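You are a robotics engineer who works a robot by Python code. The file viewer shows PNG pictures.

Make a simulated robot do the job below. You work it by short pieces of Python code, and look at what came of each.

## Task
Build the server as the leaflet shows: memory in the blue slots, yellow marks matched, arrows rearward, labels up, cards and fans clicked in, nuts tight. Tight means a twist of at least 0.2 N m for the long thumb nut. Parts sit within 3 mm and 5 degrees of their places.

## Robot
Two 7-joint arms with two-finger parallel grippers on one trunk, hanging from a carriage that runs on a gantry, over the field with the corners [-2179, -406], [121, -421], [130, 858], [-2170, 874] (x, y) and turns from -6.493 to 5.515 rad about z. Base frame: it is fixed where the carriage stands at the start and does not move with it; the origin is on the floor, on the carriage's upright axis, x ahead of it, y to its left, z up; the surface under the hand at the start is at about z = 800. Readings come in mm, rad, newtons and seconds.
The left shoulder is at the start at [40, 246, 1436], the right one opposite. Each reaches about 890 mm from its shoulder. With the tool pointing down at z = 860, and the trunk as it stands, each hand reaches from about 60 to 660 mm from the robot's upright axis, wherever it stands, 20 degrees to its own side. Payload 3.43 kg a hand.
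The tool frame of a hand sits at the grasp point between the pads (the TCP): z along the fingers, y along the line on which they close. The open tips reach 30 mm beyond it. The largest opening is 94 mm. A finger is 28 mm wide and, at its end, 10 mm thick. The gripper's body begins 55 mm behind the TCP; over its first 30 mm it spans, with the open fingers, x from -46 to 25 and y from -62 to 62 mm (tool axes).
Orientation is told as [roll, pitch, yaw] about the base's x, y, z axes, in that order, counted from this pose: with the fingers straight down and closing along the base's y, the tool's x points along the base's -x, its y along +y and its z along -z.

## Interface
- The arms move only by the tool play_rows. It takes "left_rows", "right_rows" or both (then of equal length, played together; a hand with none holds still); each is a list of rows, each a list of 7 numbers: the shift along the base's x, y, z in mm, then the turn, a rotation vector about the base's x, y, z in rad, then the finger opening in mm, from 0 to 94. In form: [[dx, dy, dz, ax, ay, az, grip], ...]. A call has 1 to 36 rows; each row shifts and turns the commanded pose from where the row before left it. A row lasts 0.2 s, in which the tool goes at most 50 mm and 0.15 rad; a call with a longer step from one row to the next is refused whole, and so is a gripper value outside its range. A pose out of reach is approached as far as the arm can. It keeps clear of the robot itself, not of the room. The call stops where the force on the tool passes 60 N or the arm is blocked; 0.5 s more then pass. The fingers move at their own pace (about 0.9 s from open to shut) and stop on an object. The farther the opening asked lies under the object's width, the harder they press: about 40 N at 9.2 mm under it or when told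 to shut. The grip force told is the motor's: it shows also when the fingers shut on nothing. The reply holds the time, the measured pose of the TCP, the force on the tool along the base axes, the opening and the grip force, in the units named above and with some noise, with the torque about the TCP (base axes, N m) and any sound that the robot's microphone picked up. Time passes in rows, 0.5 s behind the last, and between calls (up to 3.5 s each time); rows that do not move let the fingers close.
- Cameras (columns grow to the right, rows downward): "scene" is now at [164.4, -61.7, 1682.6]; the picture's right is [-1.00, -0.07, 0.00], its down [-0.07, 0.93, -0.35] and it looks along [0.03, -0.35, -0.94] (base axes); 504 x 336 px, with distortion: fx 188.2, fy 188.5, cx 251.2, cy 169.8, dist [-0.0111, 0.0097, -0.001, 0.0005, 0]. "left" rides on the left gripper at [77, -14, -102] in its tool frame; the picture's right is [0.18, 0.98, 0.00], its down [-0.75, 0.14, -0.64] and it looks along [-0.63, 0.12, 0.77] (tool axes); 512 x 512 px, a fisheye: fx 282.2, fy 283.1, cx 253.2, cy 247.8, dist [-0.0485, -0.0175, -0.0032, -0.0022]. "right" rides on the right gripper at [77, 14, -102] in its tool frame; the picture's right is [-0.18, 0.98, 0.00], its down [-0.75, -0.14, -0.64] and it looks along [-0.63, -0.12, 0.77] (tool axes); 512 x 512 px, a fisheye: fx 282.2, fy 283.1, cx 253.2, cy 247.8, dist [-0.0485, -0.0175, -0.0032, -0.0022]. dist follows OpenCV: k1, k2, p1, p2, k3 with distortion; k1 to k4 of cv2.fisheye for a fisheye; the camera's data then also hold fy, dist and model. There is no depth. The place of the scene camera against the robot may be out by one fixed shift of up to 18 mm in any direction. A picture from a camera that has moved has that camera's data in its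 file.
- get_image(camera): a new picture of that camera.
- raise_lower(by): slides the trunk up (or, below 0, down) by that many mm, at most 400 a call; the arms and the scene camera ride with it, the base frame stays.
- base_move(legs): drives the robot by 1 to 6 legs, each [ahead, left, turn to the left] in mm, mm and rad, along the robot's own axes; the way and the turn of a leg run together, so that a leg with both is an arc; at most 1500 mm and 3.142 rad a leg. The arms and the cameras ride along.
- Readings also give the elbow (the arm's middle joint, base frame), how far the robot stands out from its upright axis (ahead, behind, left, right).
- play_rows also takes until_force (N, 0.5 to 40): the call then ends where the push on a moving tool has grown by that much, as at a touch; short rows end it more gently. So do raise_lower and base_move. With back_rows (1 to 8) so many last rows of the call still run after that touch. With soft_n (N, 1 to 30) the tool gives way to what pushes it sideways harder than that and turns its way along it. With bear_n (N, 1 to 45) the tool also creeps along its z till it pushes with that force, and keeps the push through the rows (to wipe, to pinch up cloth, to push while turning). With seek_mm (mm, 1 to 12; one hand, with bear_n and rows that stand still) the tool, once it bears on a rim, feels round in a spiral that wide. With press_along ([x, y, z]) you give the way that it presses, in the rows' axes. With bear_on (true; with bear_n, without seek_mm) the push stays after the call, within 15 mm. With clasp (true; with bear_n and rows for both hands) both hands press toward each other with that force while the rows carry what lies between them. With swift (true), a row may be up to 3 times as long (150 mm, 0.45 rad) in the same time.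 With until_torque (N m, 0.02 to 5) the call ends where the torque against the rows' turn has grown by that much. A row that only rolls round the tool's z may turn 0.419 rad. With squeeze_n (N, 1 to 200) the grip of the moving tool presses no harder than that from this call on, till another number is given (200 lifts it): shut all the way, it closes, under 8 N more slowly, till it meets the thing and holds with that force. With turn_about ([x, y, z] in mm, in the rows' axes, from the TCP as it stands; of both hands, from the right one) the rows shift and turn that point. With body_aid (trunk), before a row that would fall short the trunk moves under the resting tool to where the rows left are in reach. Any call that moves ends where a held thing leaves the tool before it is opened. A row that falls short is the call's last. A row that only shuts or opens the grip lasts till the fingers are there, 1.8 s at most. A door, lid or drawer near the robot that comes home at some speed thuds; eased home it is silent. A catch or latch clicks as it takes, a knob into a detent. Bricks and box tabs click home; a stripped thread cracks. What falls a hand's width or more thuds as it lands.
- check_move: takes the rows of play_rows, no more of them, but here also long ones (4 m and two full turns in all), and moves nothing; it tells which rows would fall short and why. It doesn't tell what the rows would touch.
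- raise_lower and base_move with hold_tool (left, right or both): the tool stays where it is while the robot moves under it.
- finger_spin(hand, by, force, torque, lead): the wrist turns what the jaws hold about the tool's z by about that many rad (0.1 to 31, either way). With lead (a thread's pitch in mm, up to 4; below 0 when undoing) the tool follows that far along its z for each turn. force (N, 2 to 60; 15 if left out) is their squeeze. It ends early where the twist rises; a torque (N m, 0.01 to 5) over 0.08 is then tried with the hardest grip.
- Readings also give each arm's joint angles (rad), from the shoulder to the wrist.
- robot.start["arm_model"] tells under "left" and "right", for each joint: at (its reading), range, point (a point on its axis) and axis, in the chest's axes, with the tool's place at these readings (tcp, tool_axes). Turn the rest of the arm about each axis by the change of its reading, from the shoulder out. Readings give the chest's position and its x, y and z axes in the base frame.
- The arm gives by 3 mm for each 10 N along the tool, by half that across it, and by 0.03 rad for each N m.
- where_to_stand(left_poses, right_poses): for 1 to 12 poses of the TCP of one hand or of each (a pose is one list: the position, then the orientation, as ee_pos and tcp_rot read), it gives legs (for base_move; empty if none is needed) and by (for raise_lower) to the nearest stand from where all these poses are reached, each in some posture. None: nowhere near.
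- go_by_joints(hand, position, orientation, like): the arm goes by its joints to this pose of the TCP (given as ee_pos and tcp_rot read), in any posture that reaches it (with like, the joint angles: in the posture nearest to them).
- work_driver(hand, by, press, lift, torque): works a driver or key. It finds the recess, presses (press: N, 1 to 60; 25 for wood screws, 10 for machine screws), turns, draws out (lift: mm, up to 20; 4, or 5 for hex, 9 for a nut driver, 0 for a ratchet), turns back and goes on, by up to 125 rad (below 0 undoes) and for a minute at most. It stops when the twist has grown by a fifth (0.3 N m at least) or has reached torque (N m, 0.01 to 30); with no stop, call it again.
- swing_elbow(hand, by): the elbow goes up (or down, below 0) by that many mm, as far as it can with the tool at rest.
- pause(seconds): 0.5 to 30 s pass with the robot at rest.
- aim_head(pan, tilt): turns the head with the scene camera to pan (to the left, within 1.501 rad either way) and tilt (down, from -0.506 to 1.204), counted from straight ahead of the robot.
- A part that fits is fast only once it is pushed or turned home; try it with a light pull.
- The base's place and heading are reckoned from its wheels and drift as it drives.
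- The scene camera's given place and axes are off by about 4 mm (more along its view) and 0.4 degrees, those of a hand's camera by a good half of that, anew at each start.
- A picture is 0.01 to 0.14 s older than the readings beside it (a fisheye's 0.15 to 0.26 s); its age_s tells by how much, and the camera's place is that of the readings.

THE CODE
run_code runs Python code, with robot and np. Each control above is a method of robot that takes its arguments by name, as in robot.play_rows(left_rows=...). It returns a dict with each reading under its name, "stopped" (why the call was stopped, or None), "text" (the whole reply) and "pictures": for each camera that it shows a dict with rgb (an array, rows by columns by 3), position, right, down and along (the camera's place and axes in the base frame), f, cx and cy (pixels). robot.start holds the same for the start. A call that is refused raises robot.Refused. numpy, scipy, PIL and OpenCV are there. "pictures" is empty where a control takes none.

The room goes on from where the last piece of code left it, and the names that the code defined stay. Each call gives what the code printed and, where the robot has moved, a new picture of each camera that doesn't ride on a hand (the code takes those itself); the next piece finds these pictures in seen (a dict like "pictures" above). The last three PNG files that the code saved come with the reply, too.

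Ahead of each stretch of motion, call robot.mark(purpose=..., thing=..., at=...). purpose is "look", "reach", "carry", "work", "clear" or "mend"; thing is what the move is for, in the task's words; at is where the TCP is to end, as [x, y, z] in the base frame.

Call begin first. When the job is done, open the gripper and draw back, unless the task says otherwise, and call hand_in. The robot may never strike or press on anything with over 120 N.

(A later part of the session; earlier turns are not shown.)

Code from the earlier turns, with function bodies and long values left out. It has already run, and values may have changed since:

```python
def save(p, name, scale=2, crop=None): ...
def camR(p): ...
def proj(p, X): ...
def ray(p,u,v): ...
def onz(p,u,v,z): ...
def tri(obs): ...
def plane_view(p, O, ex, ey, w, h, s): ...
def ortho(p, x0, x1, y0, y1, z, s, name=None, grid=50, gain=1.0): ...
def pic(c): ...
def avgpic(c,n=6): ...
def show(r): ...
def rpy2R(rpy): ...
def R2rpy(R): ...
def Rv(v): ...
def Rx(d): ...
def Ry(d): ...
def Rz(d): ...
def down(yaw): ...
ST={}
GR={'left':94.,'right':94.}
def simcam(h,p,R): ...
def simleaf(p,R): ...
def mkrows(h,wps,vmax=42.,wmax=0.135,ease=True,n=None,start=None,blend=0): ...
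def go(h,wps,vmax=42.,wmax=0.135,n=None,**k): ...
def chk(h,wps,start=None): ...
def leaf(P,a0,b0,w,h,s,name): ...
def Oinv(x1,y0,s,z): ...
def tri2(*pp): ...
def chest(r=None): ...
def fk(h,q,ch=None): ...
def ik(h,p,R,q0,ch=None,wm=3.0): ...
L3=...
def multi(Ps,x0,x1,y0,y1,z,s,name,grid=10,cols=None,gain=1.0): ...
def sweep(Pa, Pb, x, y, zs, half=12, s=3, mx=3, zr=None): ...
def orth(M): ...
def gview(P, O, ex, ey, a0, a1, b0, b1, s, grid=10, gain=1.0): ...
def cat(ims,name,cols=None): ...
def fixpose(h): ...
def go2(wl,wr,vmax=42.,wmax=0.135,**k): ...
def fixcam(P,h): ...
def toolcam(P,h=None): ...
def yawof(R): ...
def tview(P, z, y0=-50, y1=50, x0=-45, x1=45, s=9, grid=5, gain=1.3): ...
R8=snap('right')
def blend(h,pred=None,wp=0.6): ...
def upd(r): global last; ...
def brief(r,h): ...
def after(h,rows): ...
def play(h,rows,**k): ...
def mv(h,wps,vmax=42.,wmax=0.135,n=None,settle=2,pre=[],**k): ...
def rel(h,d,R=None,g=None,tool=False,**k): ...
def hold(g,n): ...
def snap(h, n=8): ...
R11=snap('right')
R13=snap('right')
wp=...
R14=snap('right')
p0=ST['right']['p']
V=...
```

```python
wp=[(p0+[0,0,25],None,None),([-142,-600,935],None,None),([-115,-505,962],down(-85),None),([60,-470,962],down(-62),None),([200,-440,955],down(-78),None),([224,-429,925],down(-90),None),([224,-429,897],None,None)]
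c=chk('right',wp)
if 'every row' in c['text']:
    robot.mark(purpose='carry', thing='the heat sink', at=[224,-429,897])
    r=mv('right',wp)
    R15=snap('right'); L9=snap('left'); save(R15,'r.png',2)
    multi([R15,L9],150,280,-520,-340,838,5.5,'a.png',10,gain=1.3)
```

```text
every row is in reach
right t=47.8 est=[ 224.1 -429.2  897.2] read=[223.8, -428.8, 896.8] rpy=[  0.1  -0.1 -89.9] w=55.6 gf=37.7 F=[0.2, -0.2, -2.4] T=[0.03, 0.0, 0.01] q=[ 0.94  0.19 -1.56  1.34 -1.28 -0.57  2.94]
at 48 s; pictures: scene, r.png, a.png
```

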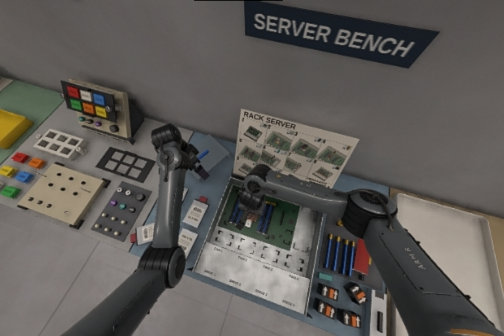

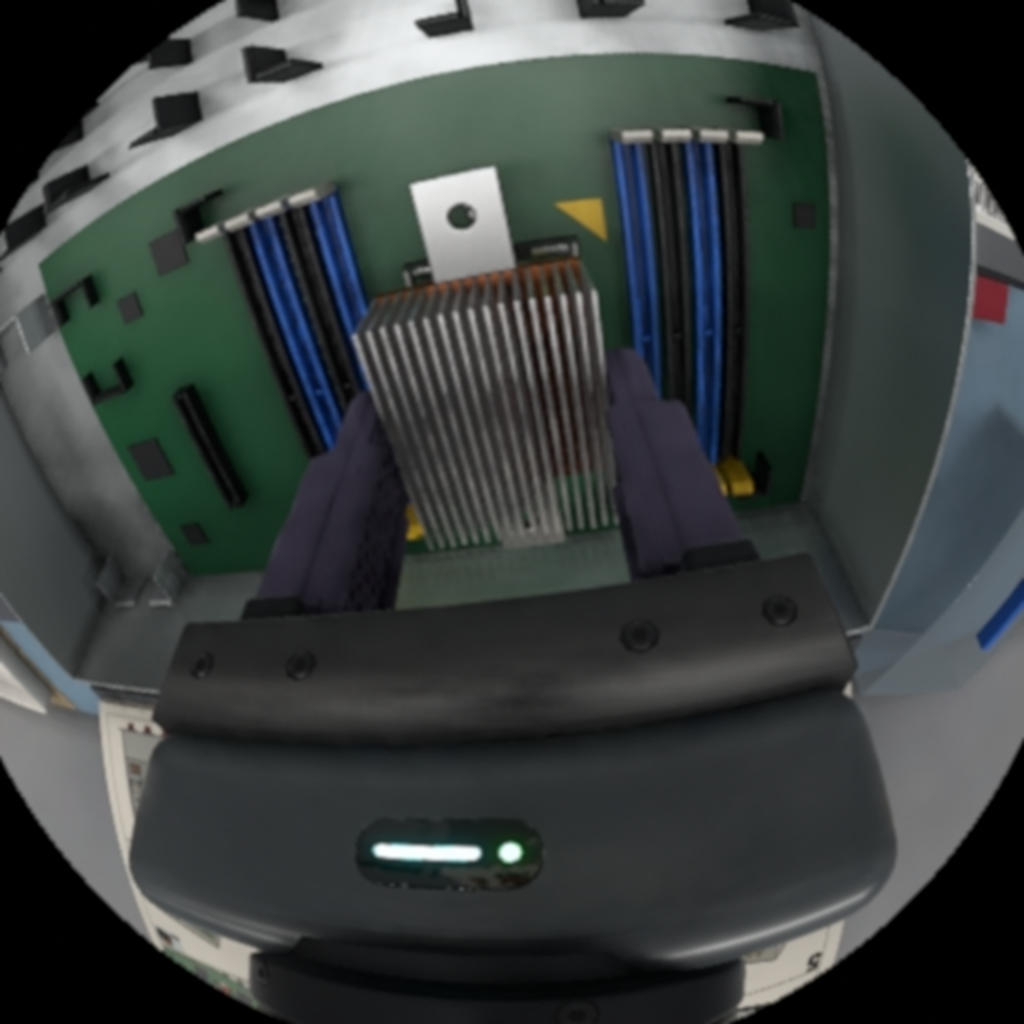

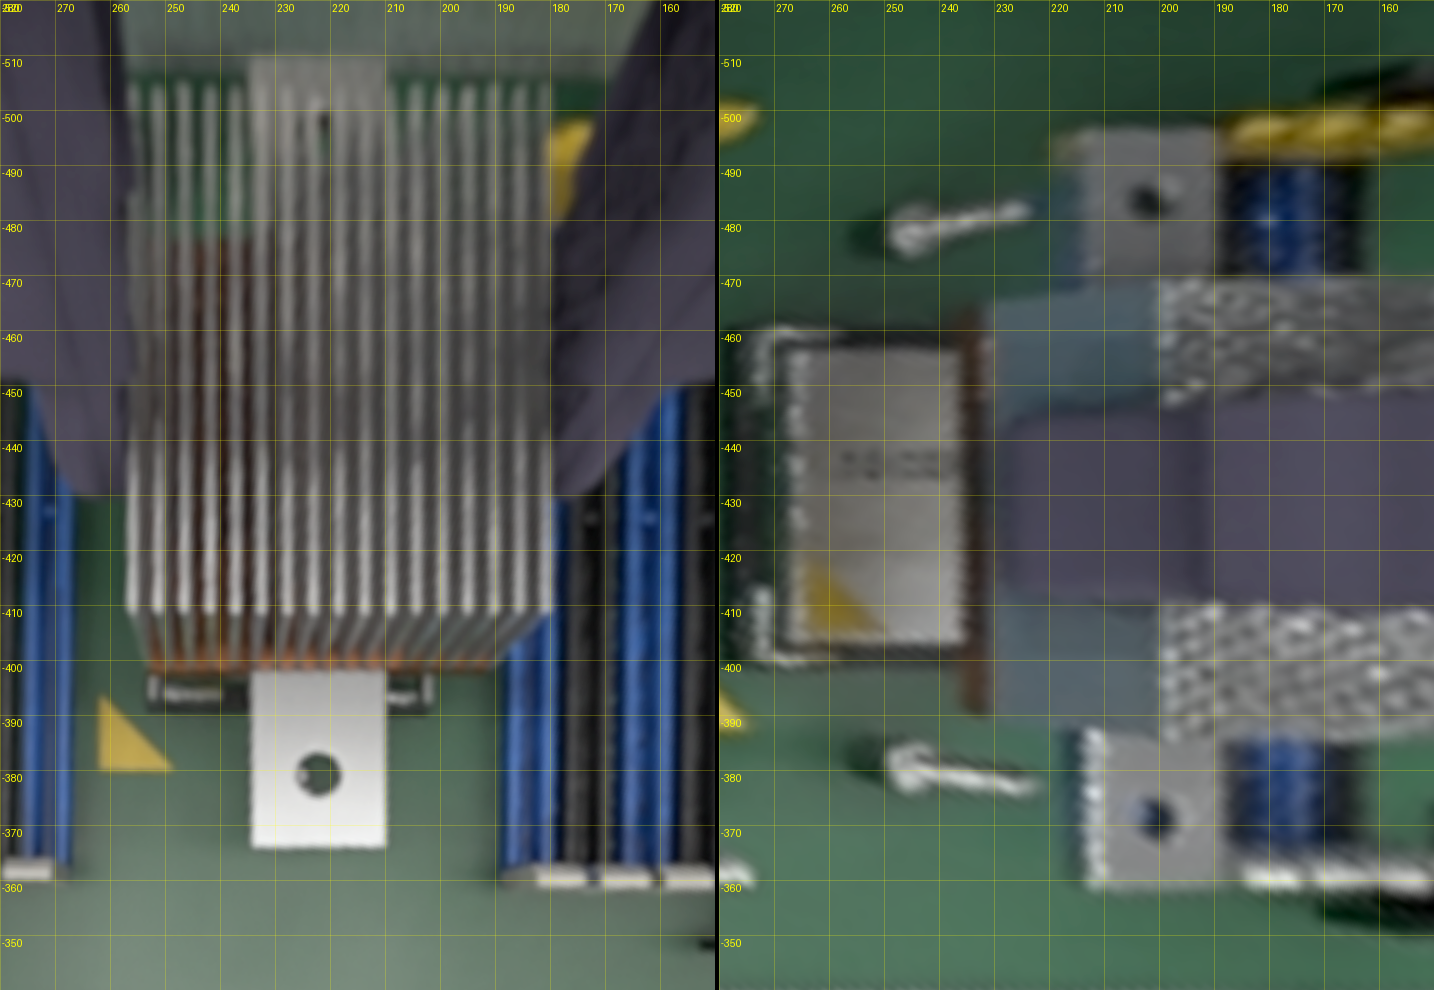

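```python
from scipy.ndimage import gaussian_filter1d
def profile_x(P,y0,y1,x0,x1,z,s=8):
    im=plane_view(P,[x0,y0,z],[1,0,0],[0,1,0],x1-x0,y1-y0,s).astype(float)
    return x0+(np.arange(im.shape[1])+.5)/s, im.mean(0)
def blue_centre(P,xc,y0,y1,z,hw=8):
    xs,c=profile_x(P,y0,y1,xc-hw,xc+hw,z); b=c[:,2]-0.5*(c[:,0]+c[:,1]); b=np.clip(b/b.max(),0,0.5); b=np.where(b>0.15,b-0.15,0)
    return (xs*b).sum()/b.sum()
for P,n in ((R15,'R15'),(R11,'R11'),(R8,'R8'),(L3,'L3')):
    for xc in (299,275,175,151):
        print(n,xc,[round(blue_centre(P,xc,y,y+10,816),1) for y in (-485,-460,-440,-420,-400,-378)])
ortho(R15,110,340,-520,-340,816,6,'a.png',10,1.3)
```

```text
R15 299 [np.float64(298.4), np.float64(298.8), np.float64(299.1), np.float64(299.3), np.float64(299.5), np.float64(299.9)]
R15 275 [np.float64(275.0), np.float64(275.3), np.float64(275.1), np.float64(275.4), np.float64(275.6), np.float64(275.6)]
R15 175 [np.float64(169.5), np.float64(169.1), np.float64(170.0), np.float64(172.4), np.float64(175.5), np.float64(176.0)]
R15 151 [np.float64(151.0), np.float64(149.6), np.float64(150.9), np.float64(151.3), np.float64(151.6), np.float64(151.9)]
R11 299 [np.float64(301.4), np.float64(301.6), np.float64(301.5), np.float64(301.8), np.float64(299.0), np.float64(299.0)]
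R11 275 [np.float64(276.7), np.float64(277.1), np.float64(277.6), np.float64(275.0), np.float64(275.2), np.float64(273.4)]
R11 175 [np.float64(174.7), np.float64(174.9), np.float64(175.1), np.float64(174.8), np.float64(175.0), np.float64(175.0)]
R11 151 [np.float64(150.1), np.float64(150.4), np.float64(150.9), np.float64(151.1), np.float64(151.3), np.float64(149.1)]
R8 299 [np.float64(298.4), np.float64(298.8), np.float64(298.9), np.float64(299.0), np.float64(301.2), np.float64(299.0)]
R8 275 [np.float64(273.9), np.float64(274.3), np.float64(274.6), np.float64(277.3), np.float64(275.0), np.float64(275.0)]
R8 175 [np.float64(173.1), np.float64(173.4), np.float64(173.6), np.float64(172.8), np.float64(175.0), np.float64(175.0)]
R8 151 [np.float64(148.9), np.float64(149.0), np.float64(149.3), np.float64(149.4), np.float64(149.9), np.float64(150.0)]
L3 299 [np.float64(297.4), np.float64(297.4), np.float64(297.4), np.float64(297.5), np.float64(297.4), np.float64(297.5)]
L3 275 [np.float64(273.5), np.float64(273.5), np.float64(273.5), np.float64(273.5), np.float64(273.5), np.float64(273.4)]
L3 175 [np.float64(173.7), np.float64(173.7), np.float64(173.6), np.float64(173.6), np.float64(173.6), np.float64(173.5)]
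L3 151 [np.float64(149.7), np.float64(149.7), np.float64(149.6), np.float64(149.5), np.float64(149.4), np.float64(149.3)]
at 48 s; pictures: a.png
```

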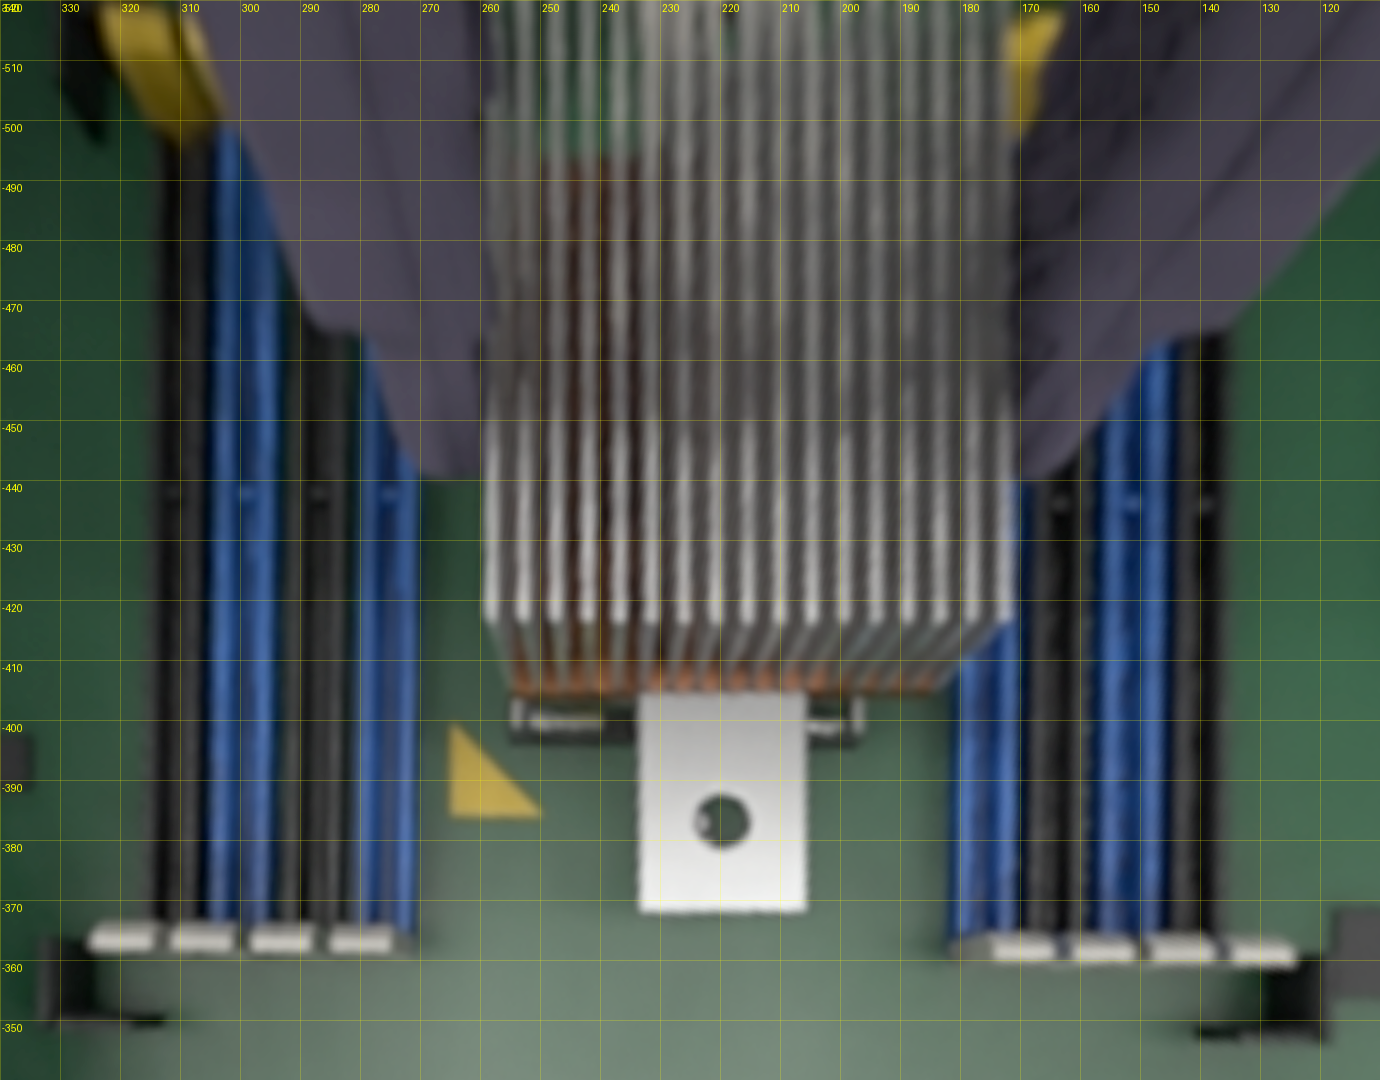

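```python
r=mv('right',[([225.2,-431.2,887],down(-90.6),None)],vmax=5)
R16=snap('right'); L10=snap('left')
multi([R16,L10],200,255,-500,-360,838,8,'a.png',5,gain=1.3)
```

```text
right t=49.1 est=[ 225.7 -431.3  887.3] read=[226.1, -431.2, 887.9] rpy=[ -0.2  -0.1 -90.4] w=55.6 gf=37.4 F=[-0.4, 0.3, -3.3] T=[0.0, 0.03, 0.0] q=[ 0.93  0.17 -1.57  1.3  -1.27 -0.57  2.92]
at 49 s; pictures: scene, a.png
```

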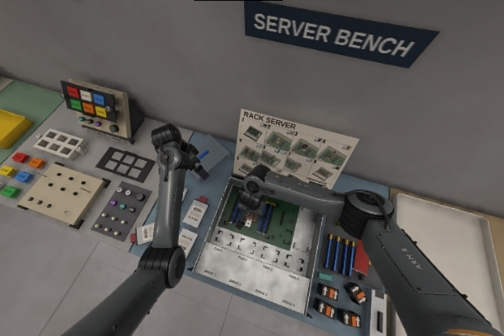

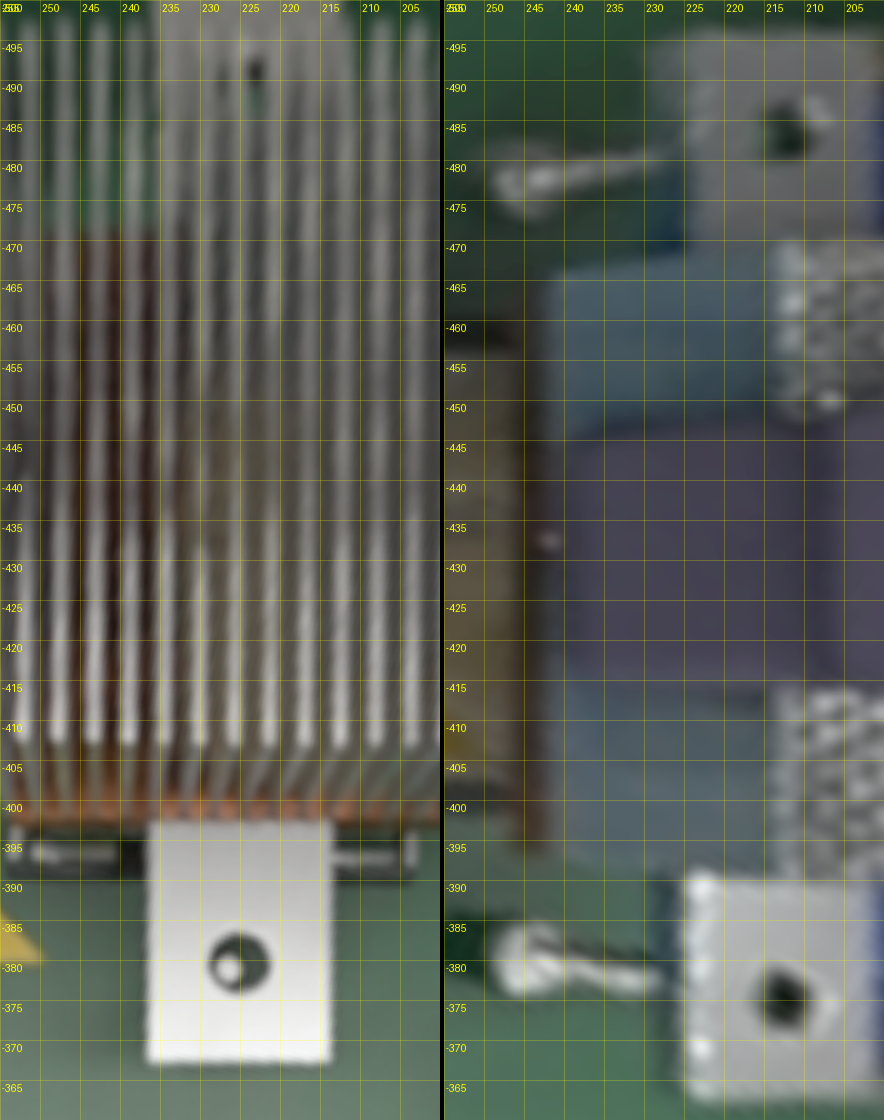

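```python
g=GR['right']
robot.mark(purpose='carry', thing='the heat sink', at=[225.8,-431.8,862])
r=play('right',[[0.1,-0.5,-2,0,0,0,g]]+[[0,0,-2.5,0,0,0,g]]*8+[[0,0,-1.5,0,0,0,g]]*6,until_force=5)
R17=snap('right'); L11=snap('left')
multi([R17,L11],180,270,-505,-355,824,7,'a.png',5,gain=1.3)
```

```text
right t=52.0 est=[ 225.3 -431.5  864.7] read=[225.1, -430.8, 864.6] rpy=[ -0.3  -0.2 -90.3] w=55.6 gf=37.7 F=[0.1, 0.9, -1.9] T=[0.07, -0.01, 0.01] q=[ 0.9   0.16 -1.59  1.23 -1.2  -0.57  2.86]
   >> stopped in row 12 (right hand): the force on the tool changed by as much as was asked; the commanded pose now lies on the row's line, as far along as the tool got
at 52 s; pictures: scene, a.png
```

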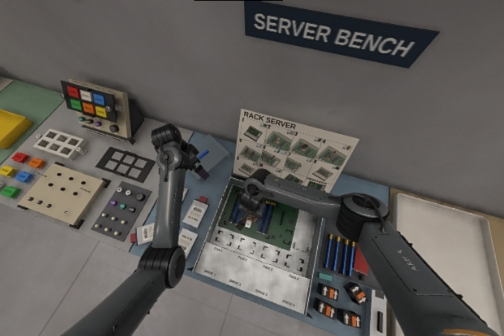

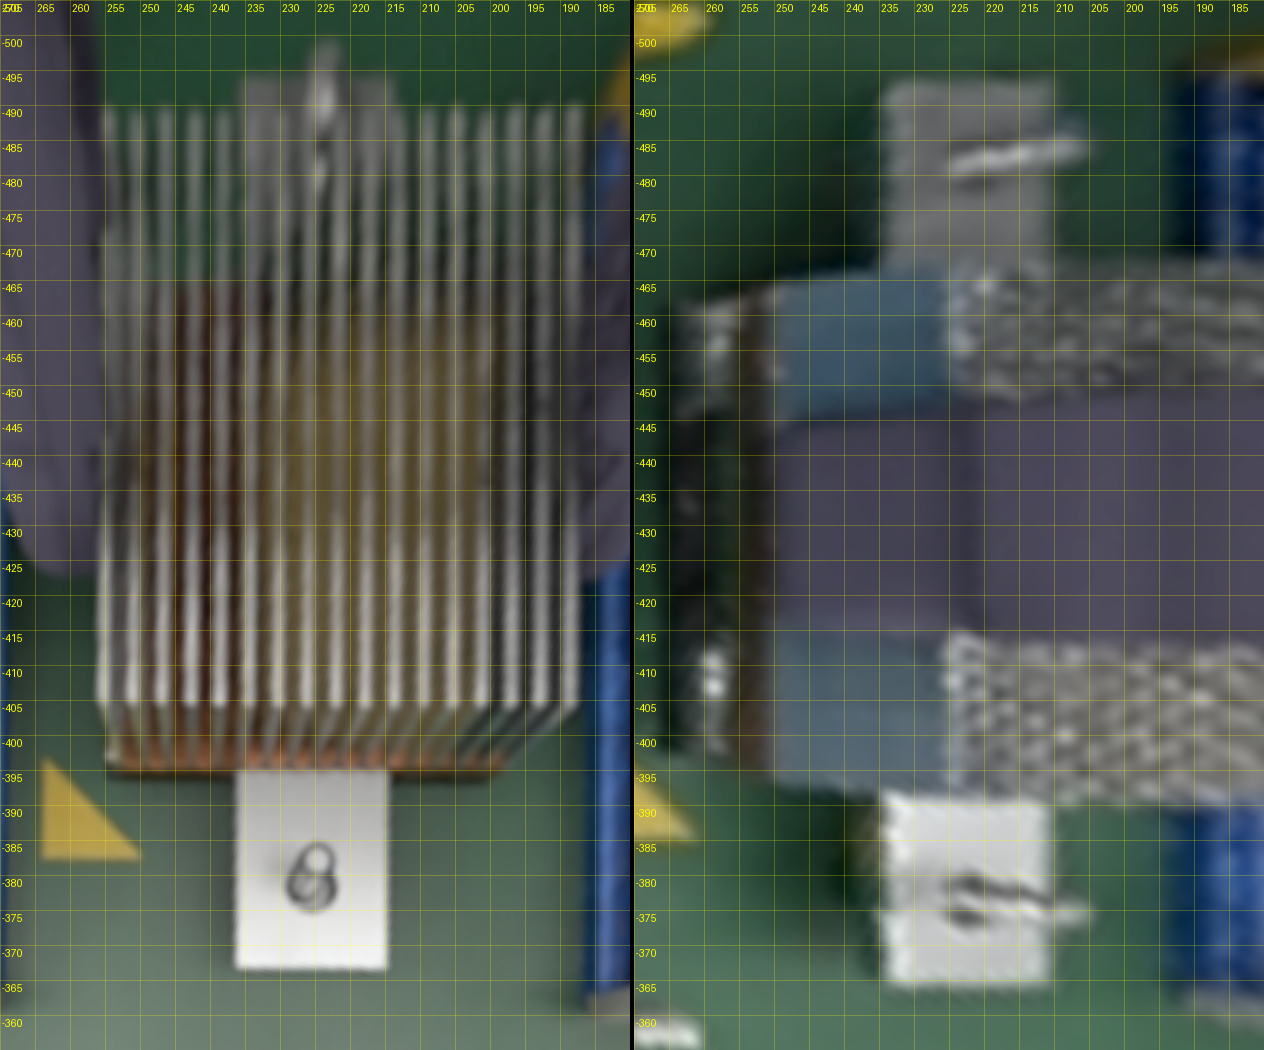

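```python
robot.mark(purpose='clear', thing='the heat sink', at=[225,-431,935])
p0=ST['right']['p']
r=mv('right',[(p0+[0,0,30],None,64)],pre=hold(64,3),vmax=16,settle=0)
wp=[([220,-435,945],down(-80),None),([60,-470,958],down(-45),45),([-135,-498,950],down(-5),None),([-153,-501,900],down(0),None)]
c=chk('right',wp)
if 'every row' in c['text']:
    robot.mark(purpose='reach', thing='the first thumb nut', at=[-153,-501,900])
    r=mv('right',wp)
    R18=snap('right'); save(R18,'r.png',2); L12=snap('left')
    multi([R18],-200,-110,-545,-455,844,8,'a.png',5,gain=1.3)
    multi([L12],180,270,-505,-355,824,7,'b.png',5,gain=1.3)
```

```text
right t=54.0 est=[ 225.2 -431.5  894.9] read=[223.8, -430.8, 894.9] rpy=[ -0.3  -0.1 -90.3] w=63.5 gf=0.1 F=[-0.6, 0.2, 0.7] T=[-0.01, -0.01, 0.01] q=[ 0.93  0.18 -1.55  1.32 -1.3  -0.58  2.94]
every row is in reach
right t=57.4 est=[-151.7 -500.2  899.7] read=[-150.5, -500.1, 899.6] rpy=[ 0.1  0.  -0.1] w=44.8 gf=0.0 F=[-0.1, -0.6, -0.7] T=[0.0, 0.01, 0.0] q=[ 1.1   1.13 -1.88  1.74 -0.86 -0.3   0.84]
at 57 s; pictures: scene, r.png, a.png, b.png
```

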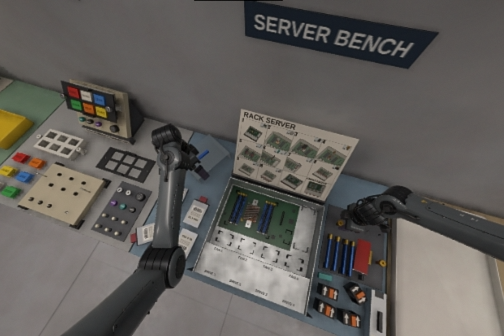

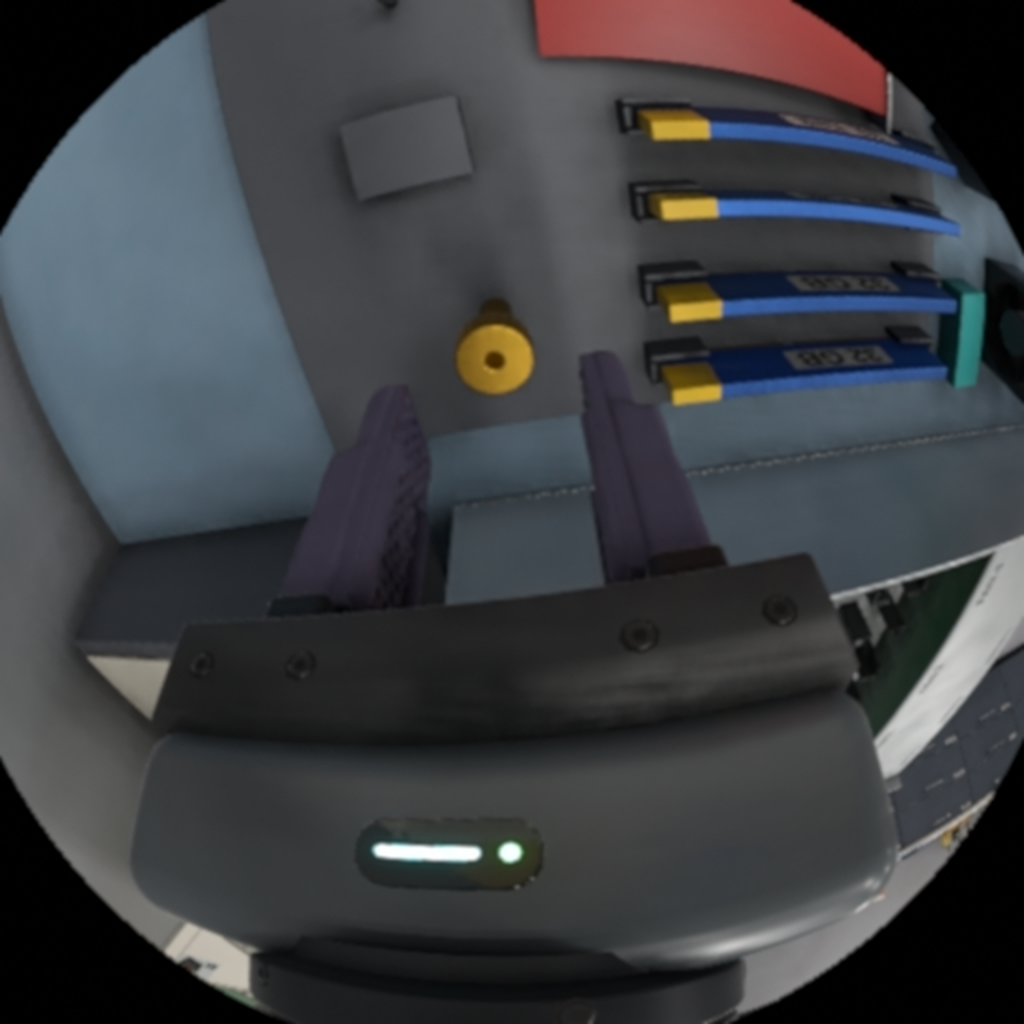

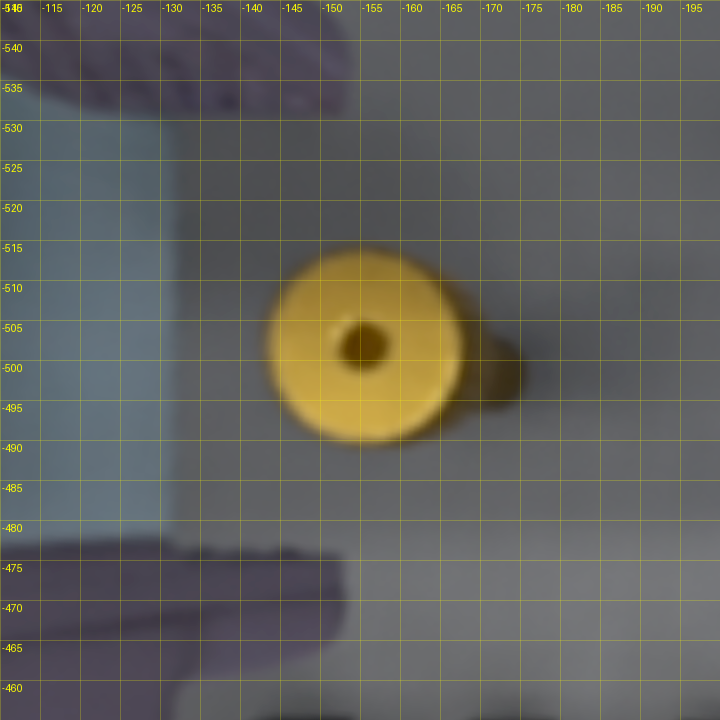

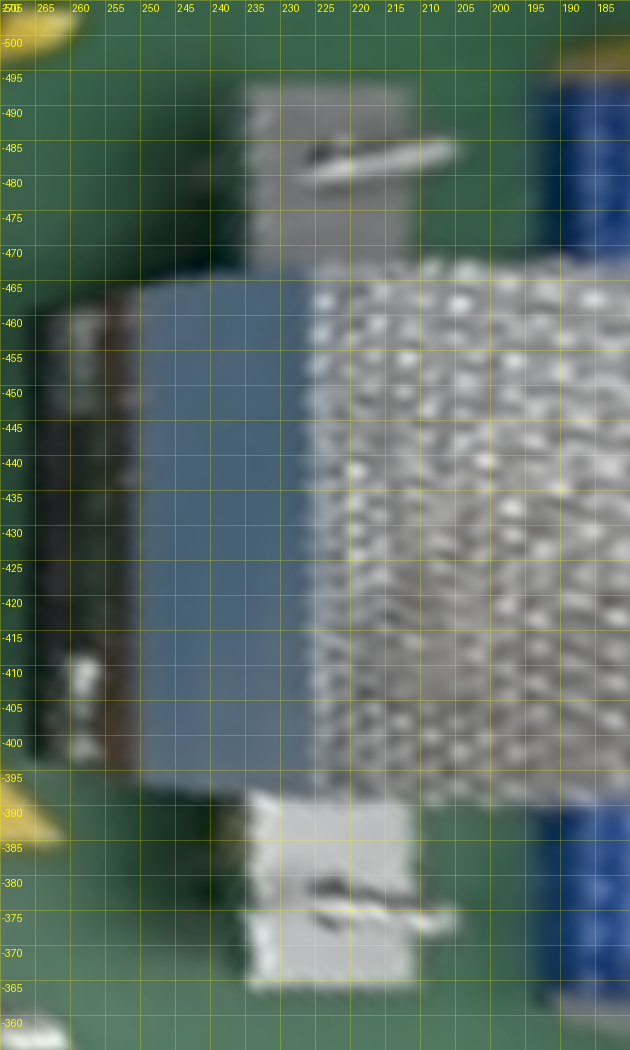

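```python
robot.mark(purpose='reach', thing='the first thumb nut', at=[-155.3,-501.7,867.5])
r=mv('right',[([-155.3,-501.7,880],None,34),([-155.3,-501.7,867.5],None,34)],vmax=12)
R19=snap('right'); cat([tview(R19,23.5,-30,30,-30,30,12)],'a.png')
```

```text
right t=58.6 est=[-154.7 -501.   867.4] read=[-155.4, -501.7, 867.3] rpy=[ 0.1  0.  -0.2] w=33.6 gf=0.1 F=[0.1, 1.2, 0.1] T=[-0.01, 0.0, -0.01] q=[ 1.03  1.08 -1.89  1.64 -0.78 -0.29  0.8 ]
at 59 s; pictures: scene, a.png
```

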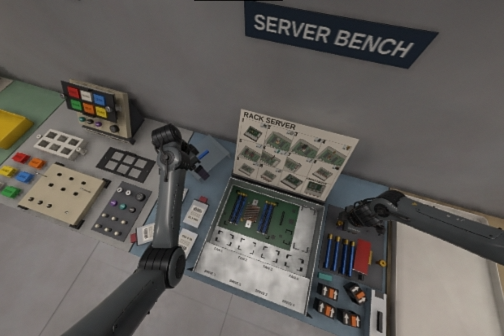

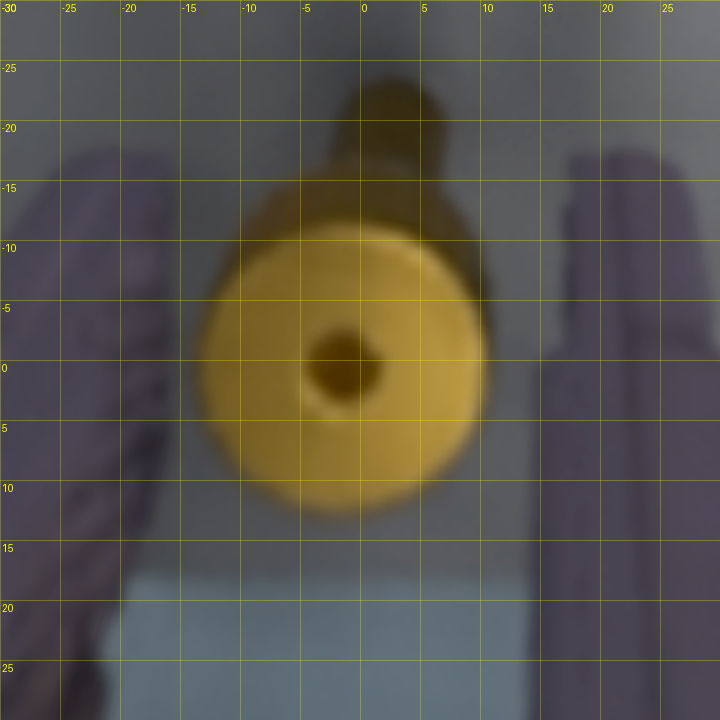

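```python
r=play('right',[[0,-1.3,0,0,0,0,34]]+hold(34,1)+hold(27,2)+hold(17,3))
robot.mark(purpose='carry', thing='the first thumb nut', at=[224.7,-484,910])
r=rel('right',[0,0,22],vmax=9,settle=1)
R20=snap('right'); cat([tview(R20,23.5,-30,30,-30,30,12)],'a.png')
wp=[([-150,-500,965],down(5),None),([-90,-495,985],down(25),None),([190,-485,980],down(88),None),([224.5,-484,950],down(90),None),([224.5,-484,915],None,None)]
c=chk('right',wp)
```

```text
right t=60.6 est=[-154.6 -502.1  867.5] read=[-155.1, -502.9, 867.1] rpy=[ 0.1  0.1 -0.2] w=21.8 gf=21.3 F=[-0.1, -0.7, -0.8] T=[0.0, 0.0, 0.05] q=[ 1.03  1.08 -1.89  1.64 -0.78 -0.29  0.8 ]
right t=61.7 est=[-154.6 -502.1  889.5] read=[-156.1, -503.0, 889.4] rpy=[ 0.1  0.1 -0.3] w=21.8 gf=21.7 F=[0.2, 0.4, -0.4] T=[-0.03, 0.03, 0.01] q=[ 1.07  1.12 -1.87  1.7  -0.84 -0.3   0.81]
every row is in reach
at 62 s; pictures: scene, a.png
```

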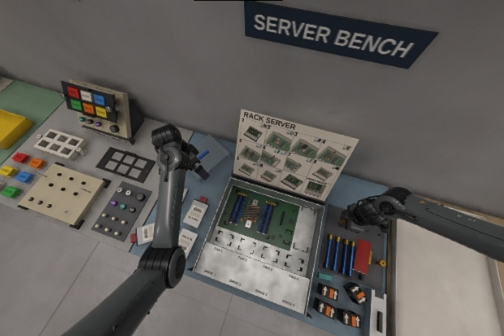

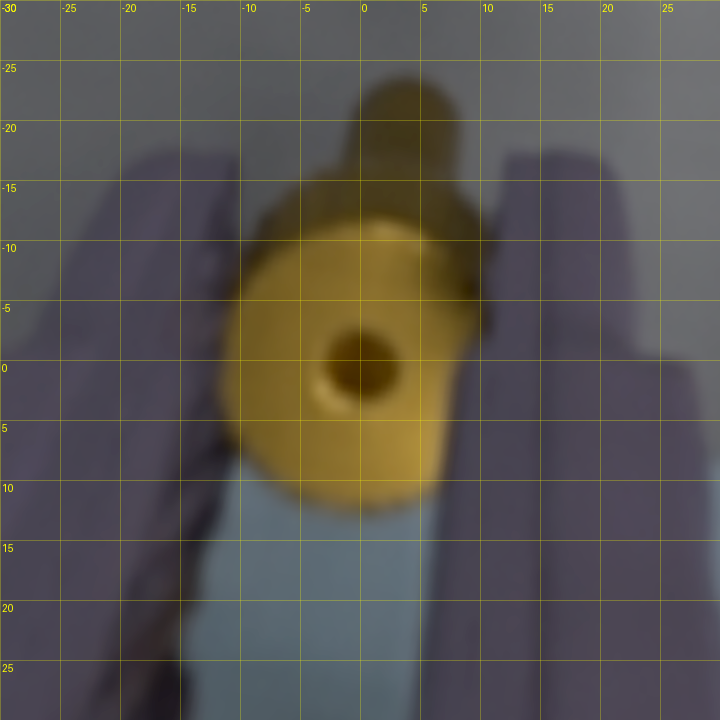

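```python
r=mv('right',wp)
R21=snap('right'); L13=snap('left'); save(R21,'r.png',2)
multi([R21,L13],180,260,-520,-440,838,8,'a.png',5,gain=1.3)
```

```text
right t=65.4 est=[ 224.4 -483.7  914.9] read=[224.5, -484.6, 914.4] rpy=[-0.2 -0.  90. ] w=21.8 gf=21.7 F=[-0.2, -0.3, 0.4] T=[-0.02, -0.01, 0.0] q=[ 1.23  0.14 -1.93  1.28 -1.09 -0.21 -0.11]
at 65 s; pictures: scene, r.png, a.png
```

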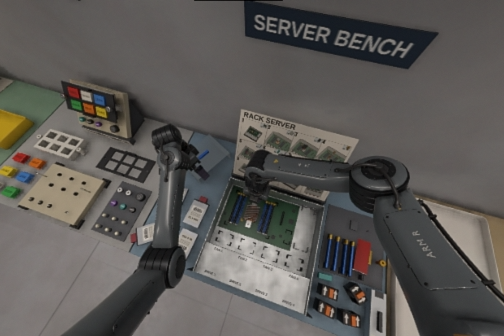

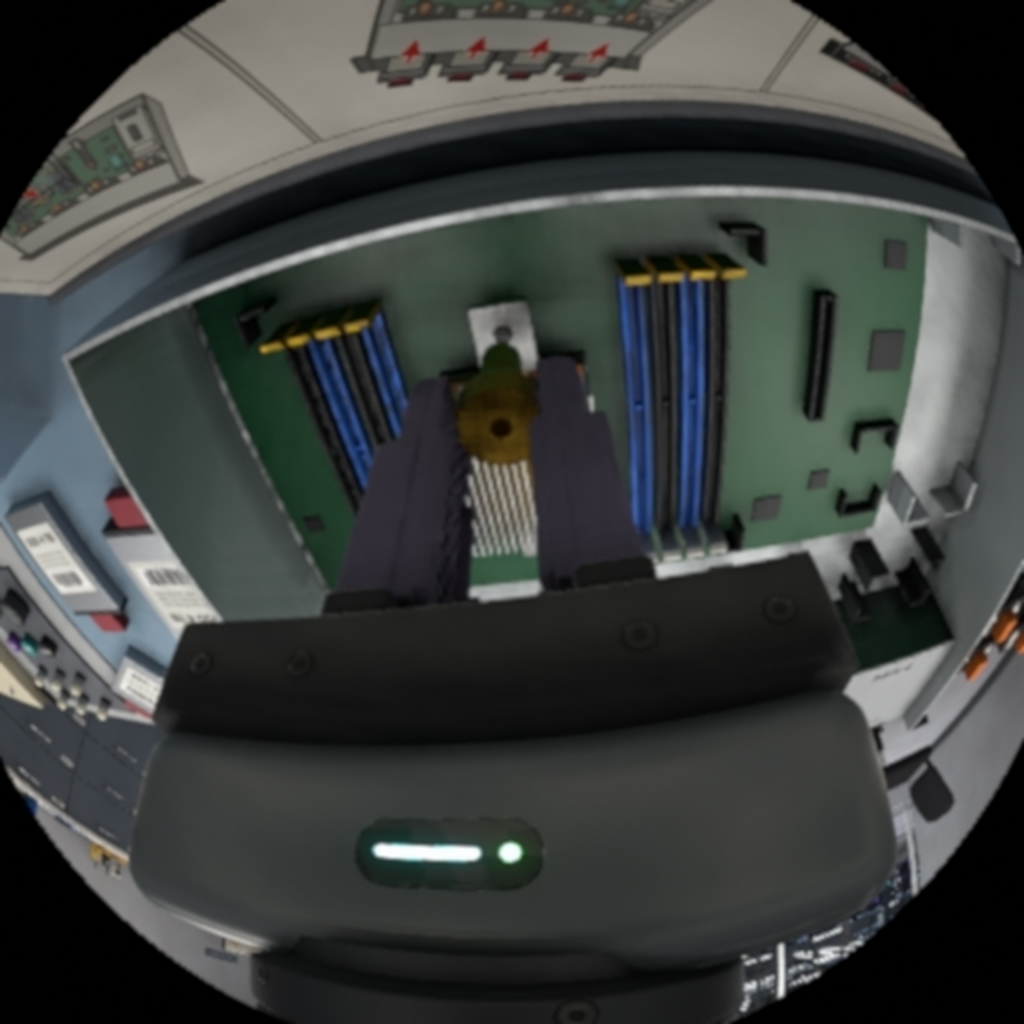

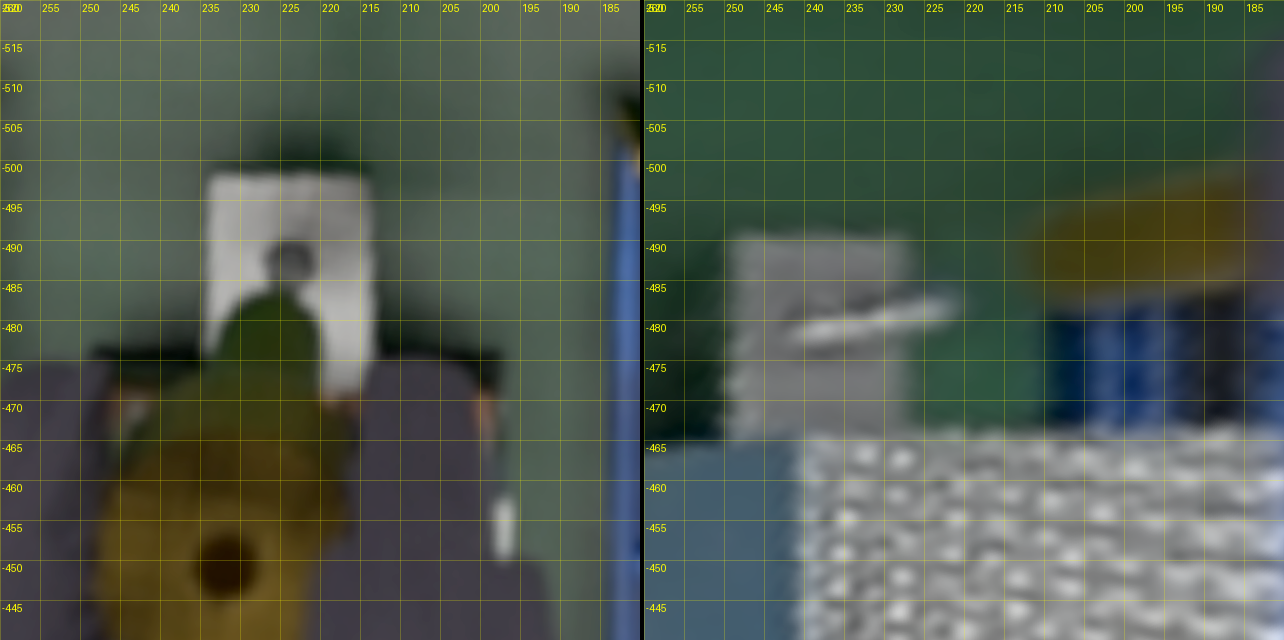

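```python
print(L13['position'])
r=rel('right',[1.0,3.0,-8],vmax=4)
R22=snap('right'); L14=snap('left')
multi([R22,L14],195,255,-510,-450,838,11,'a.png',5,gain=1.6)
```

```text
[ 523.304 -426.429 1105.993]
right t=66.7 est=[ 224.4 -481.   907.4] read=[223.3, -483.0, 908.3] rpy=[-0.2 -0.  90. ] w=21.8 gf=21.3 F=[0.3, 0.5, 0.2] T=[0.02, 0.02, 0.01] q=[ 1.22  0.14 -1.93  1.27 -1.08 -0.22 -0.11]
at 67 s; pictures: scene, a.png
```

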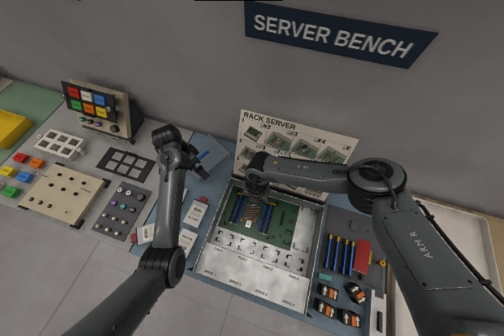

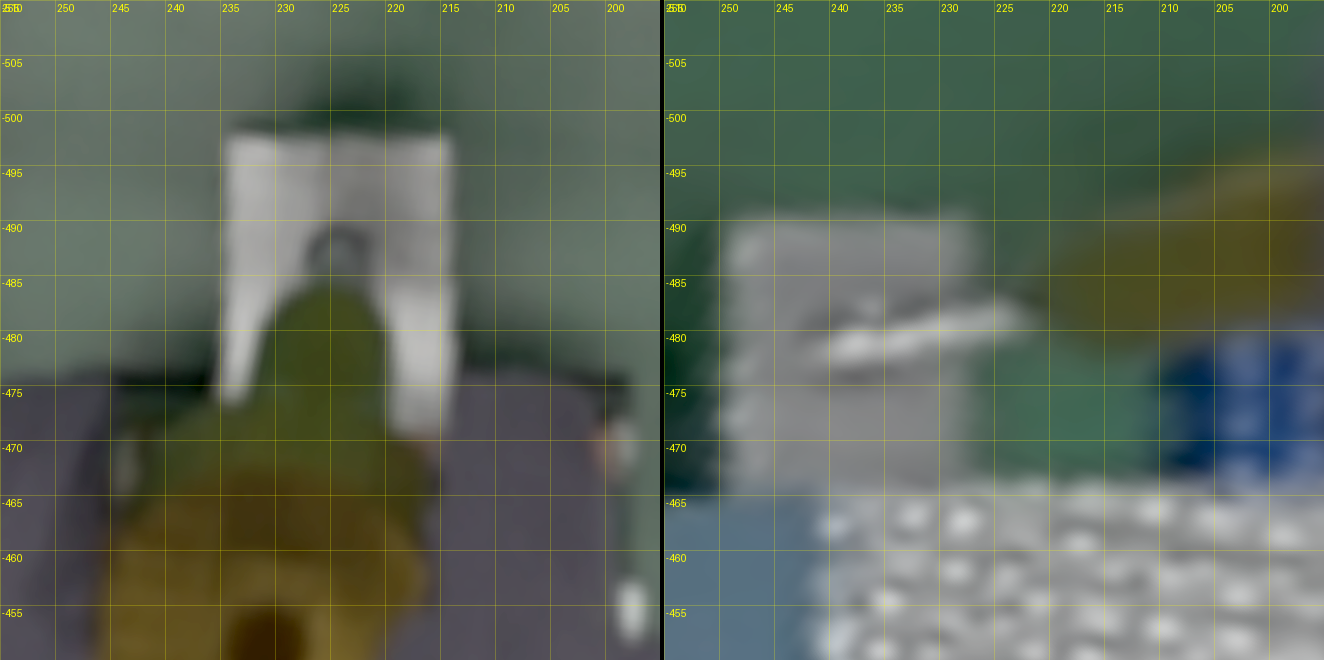

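```python
g=GR['right']
r=play('right',[[0.5,1.0,-1,0,0,0,g]]+[[0,0,-1.5,0,0,0,g]]*14,until_force=4)
R23=snap('right'); L15=snap('left')
multi([R23,L15],195,255,-510,-450,838,11,'a.png',5,gain=1.6)
```

```text
right t=69.9 est=[ 224.2 -481.   890.8] read=[225.0, -483.2, 891.2] rpy=[-0.6  0.1 90.1] w=21.8 gf=21.3 F=[2.4, -2.1, 0.4] T=[-0.08, -0.09, -0.02] q=[ 1.19  0.12 -1.95  1.23 -1.04 -0.22 -0.14]
   >> stopped in row 14 (right hand): the force on the tool changed by as much as was asked; the commanded pose now lies on the row's line, as far along as the tool got
at 70 s; pictures: scene, a.png
```

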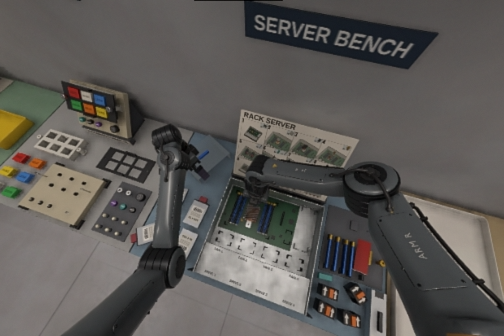

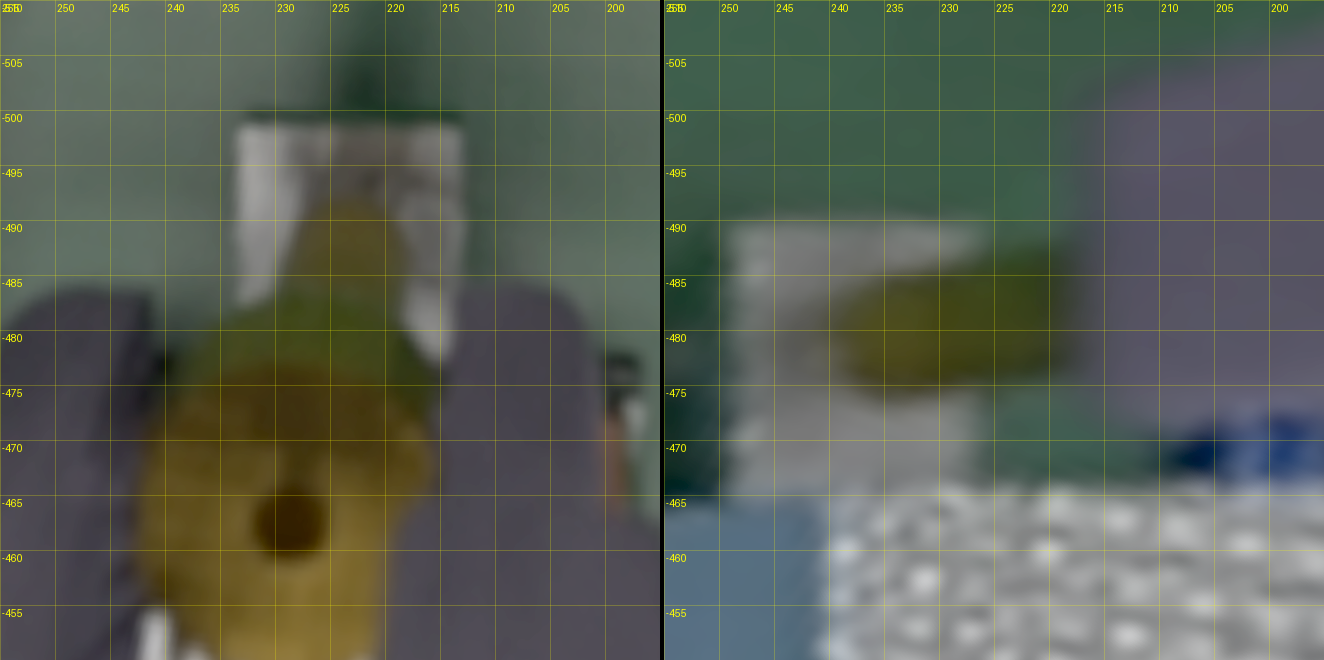

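```python
r=play('right',[[0.5,-0.5,0,0,0,0,g]])
robot.mark(purpose='work', thing='the first thumb nut', at=[224.7,-481.5,887.5])
r=upd(robot.finger_spin(hand='right',by=31,force=15,torque=0.3,lead=0.7)); blend('right'); brief(r,'right'); GR['right']=ST['right']['w']
R24=snap('right'); L16=snap('left')
cat([tview(R24,23.5,-30,30,-30,30,11),ortho(L16,195,255,-510,-450,838,11,None,5,1.6)],'a.png')
```

```text
right t=70.2 est=[ 224.5 -481.3  890.8] read=[225.0, -483.2, 891.2] rpy=[-0.6  0.1 90.1] w=21.8 gf=21.5 F=[1.5, -1.2, 0.0] T=[-0.09, -0.15, -0.02] q=[ 1.19  0.12 -1.95  1.23 -1.04 -0.22 -0.14]
right t=138.0 est=[ 223.8 -482.5  888. ] read=[225.5, -483.8, 887.8] rpy=[ -0.7   0.1 139.9] w=35.1 gf=0.2 F=[0.5, 0.7, 0.6] T=[0.0, -0.03, 0.02] q=[ 0.2  -0.16 -0.55  1.29  0.7  -1.54  2.46]
   >> fingers rolled: 21.118 | strokes: 8
at 138 s; pictures: scene, a.png
```

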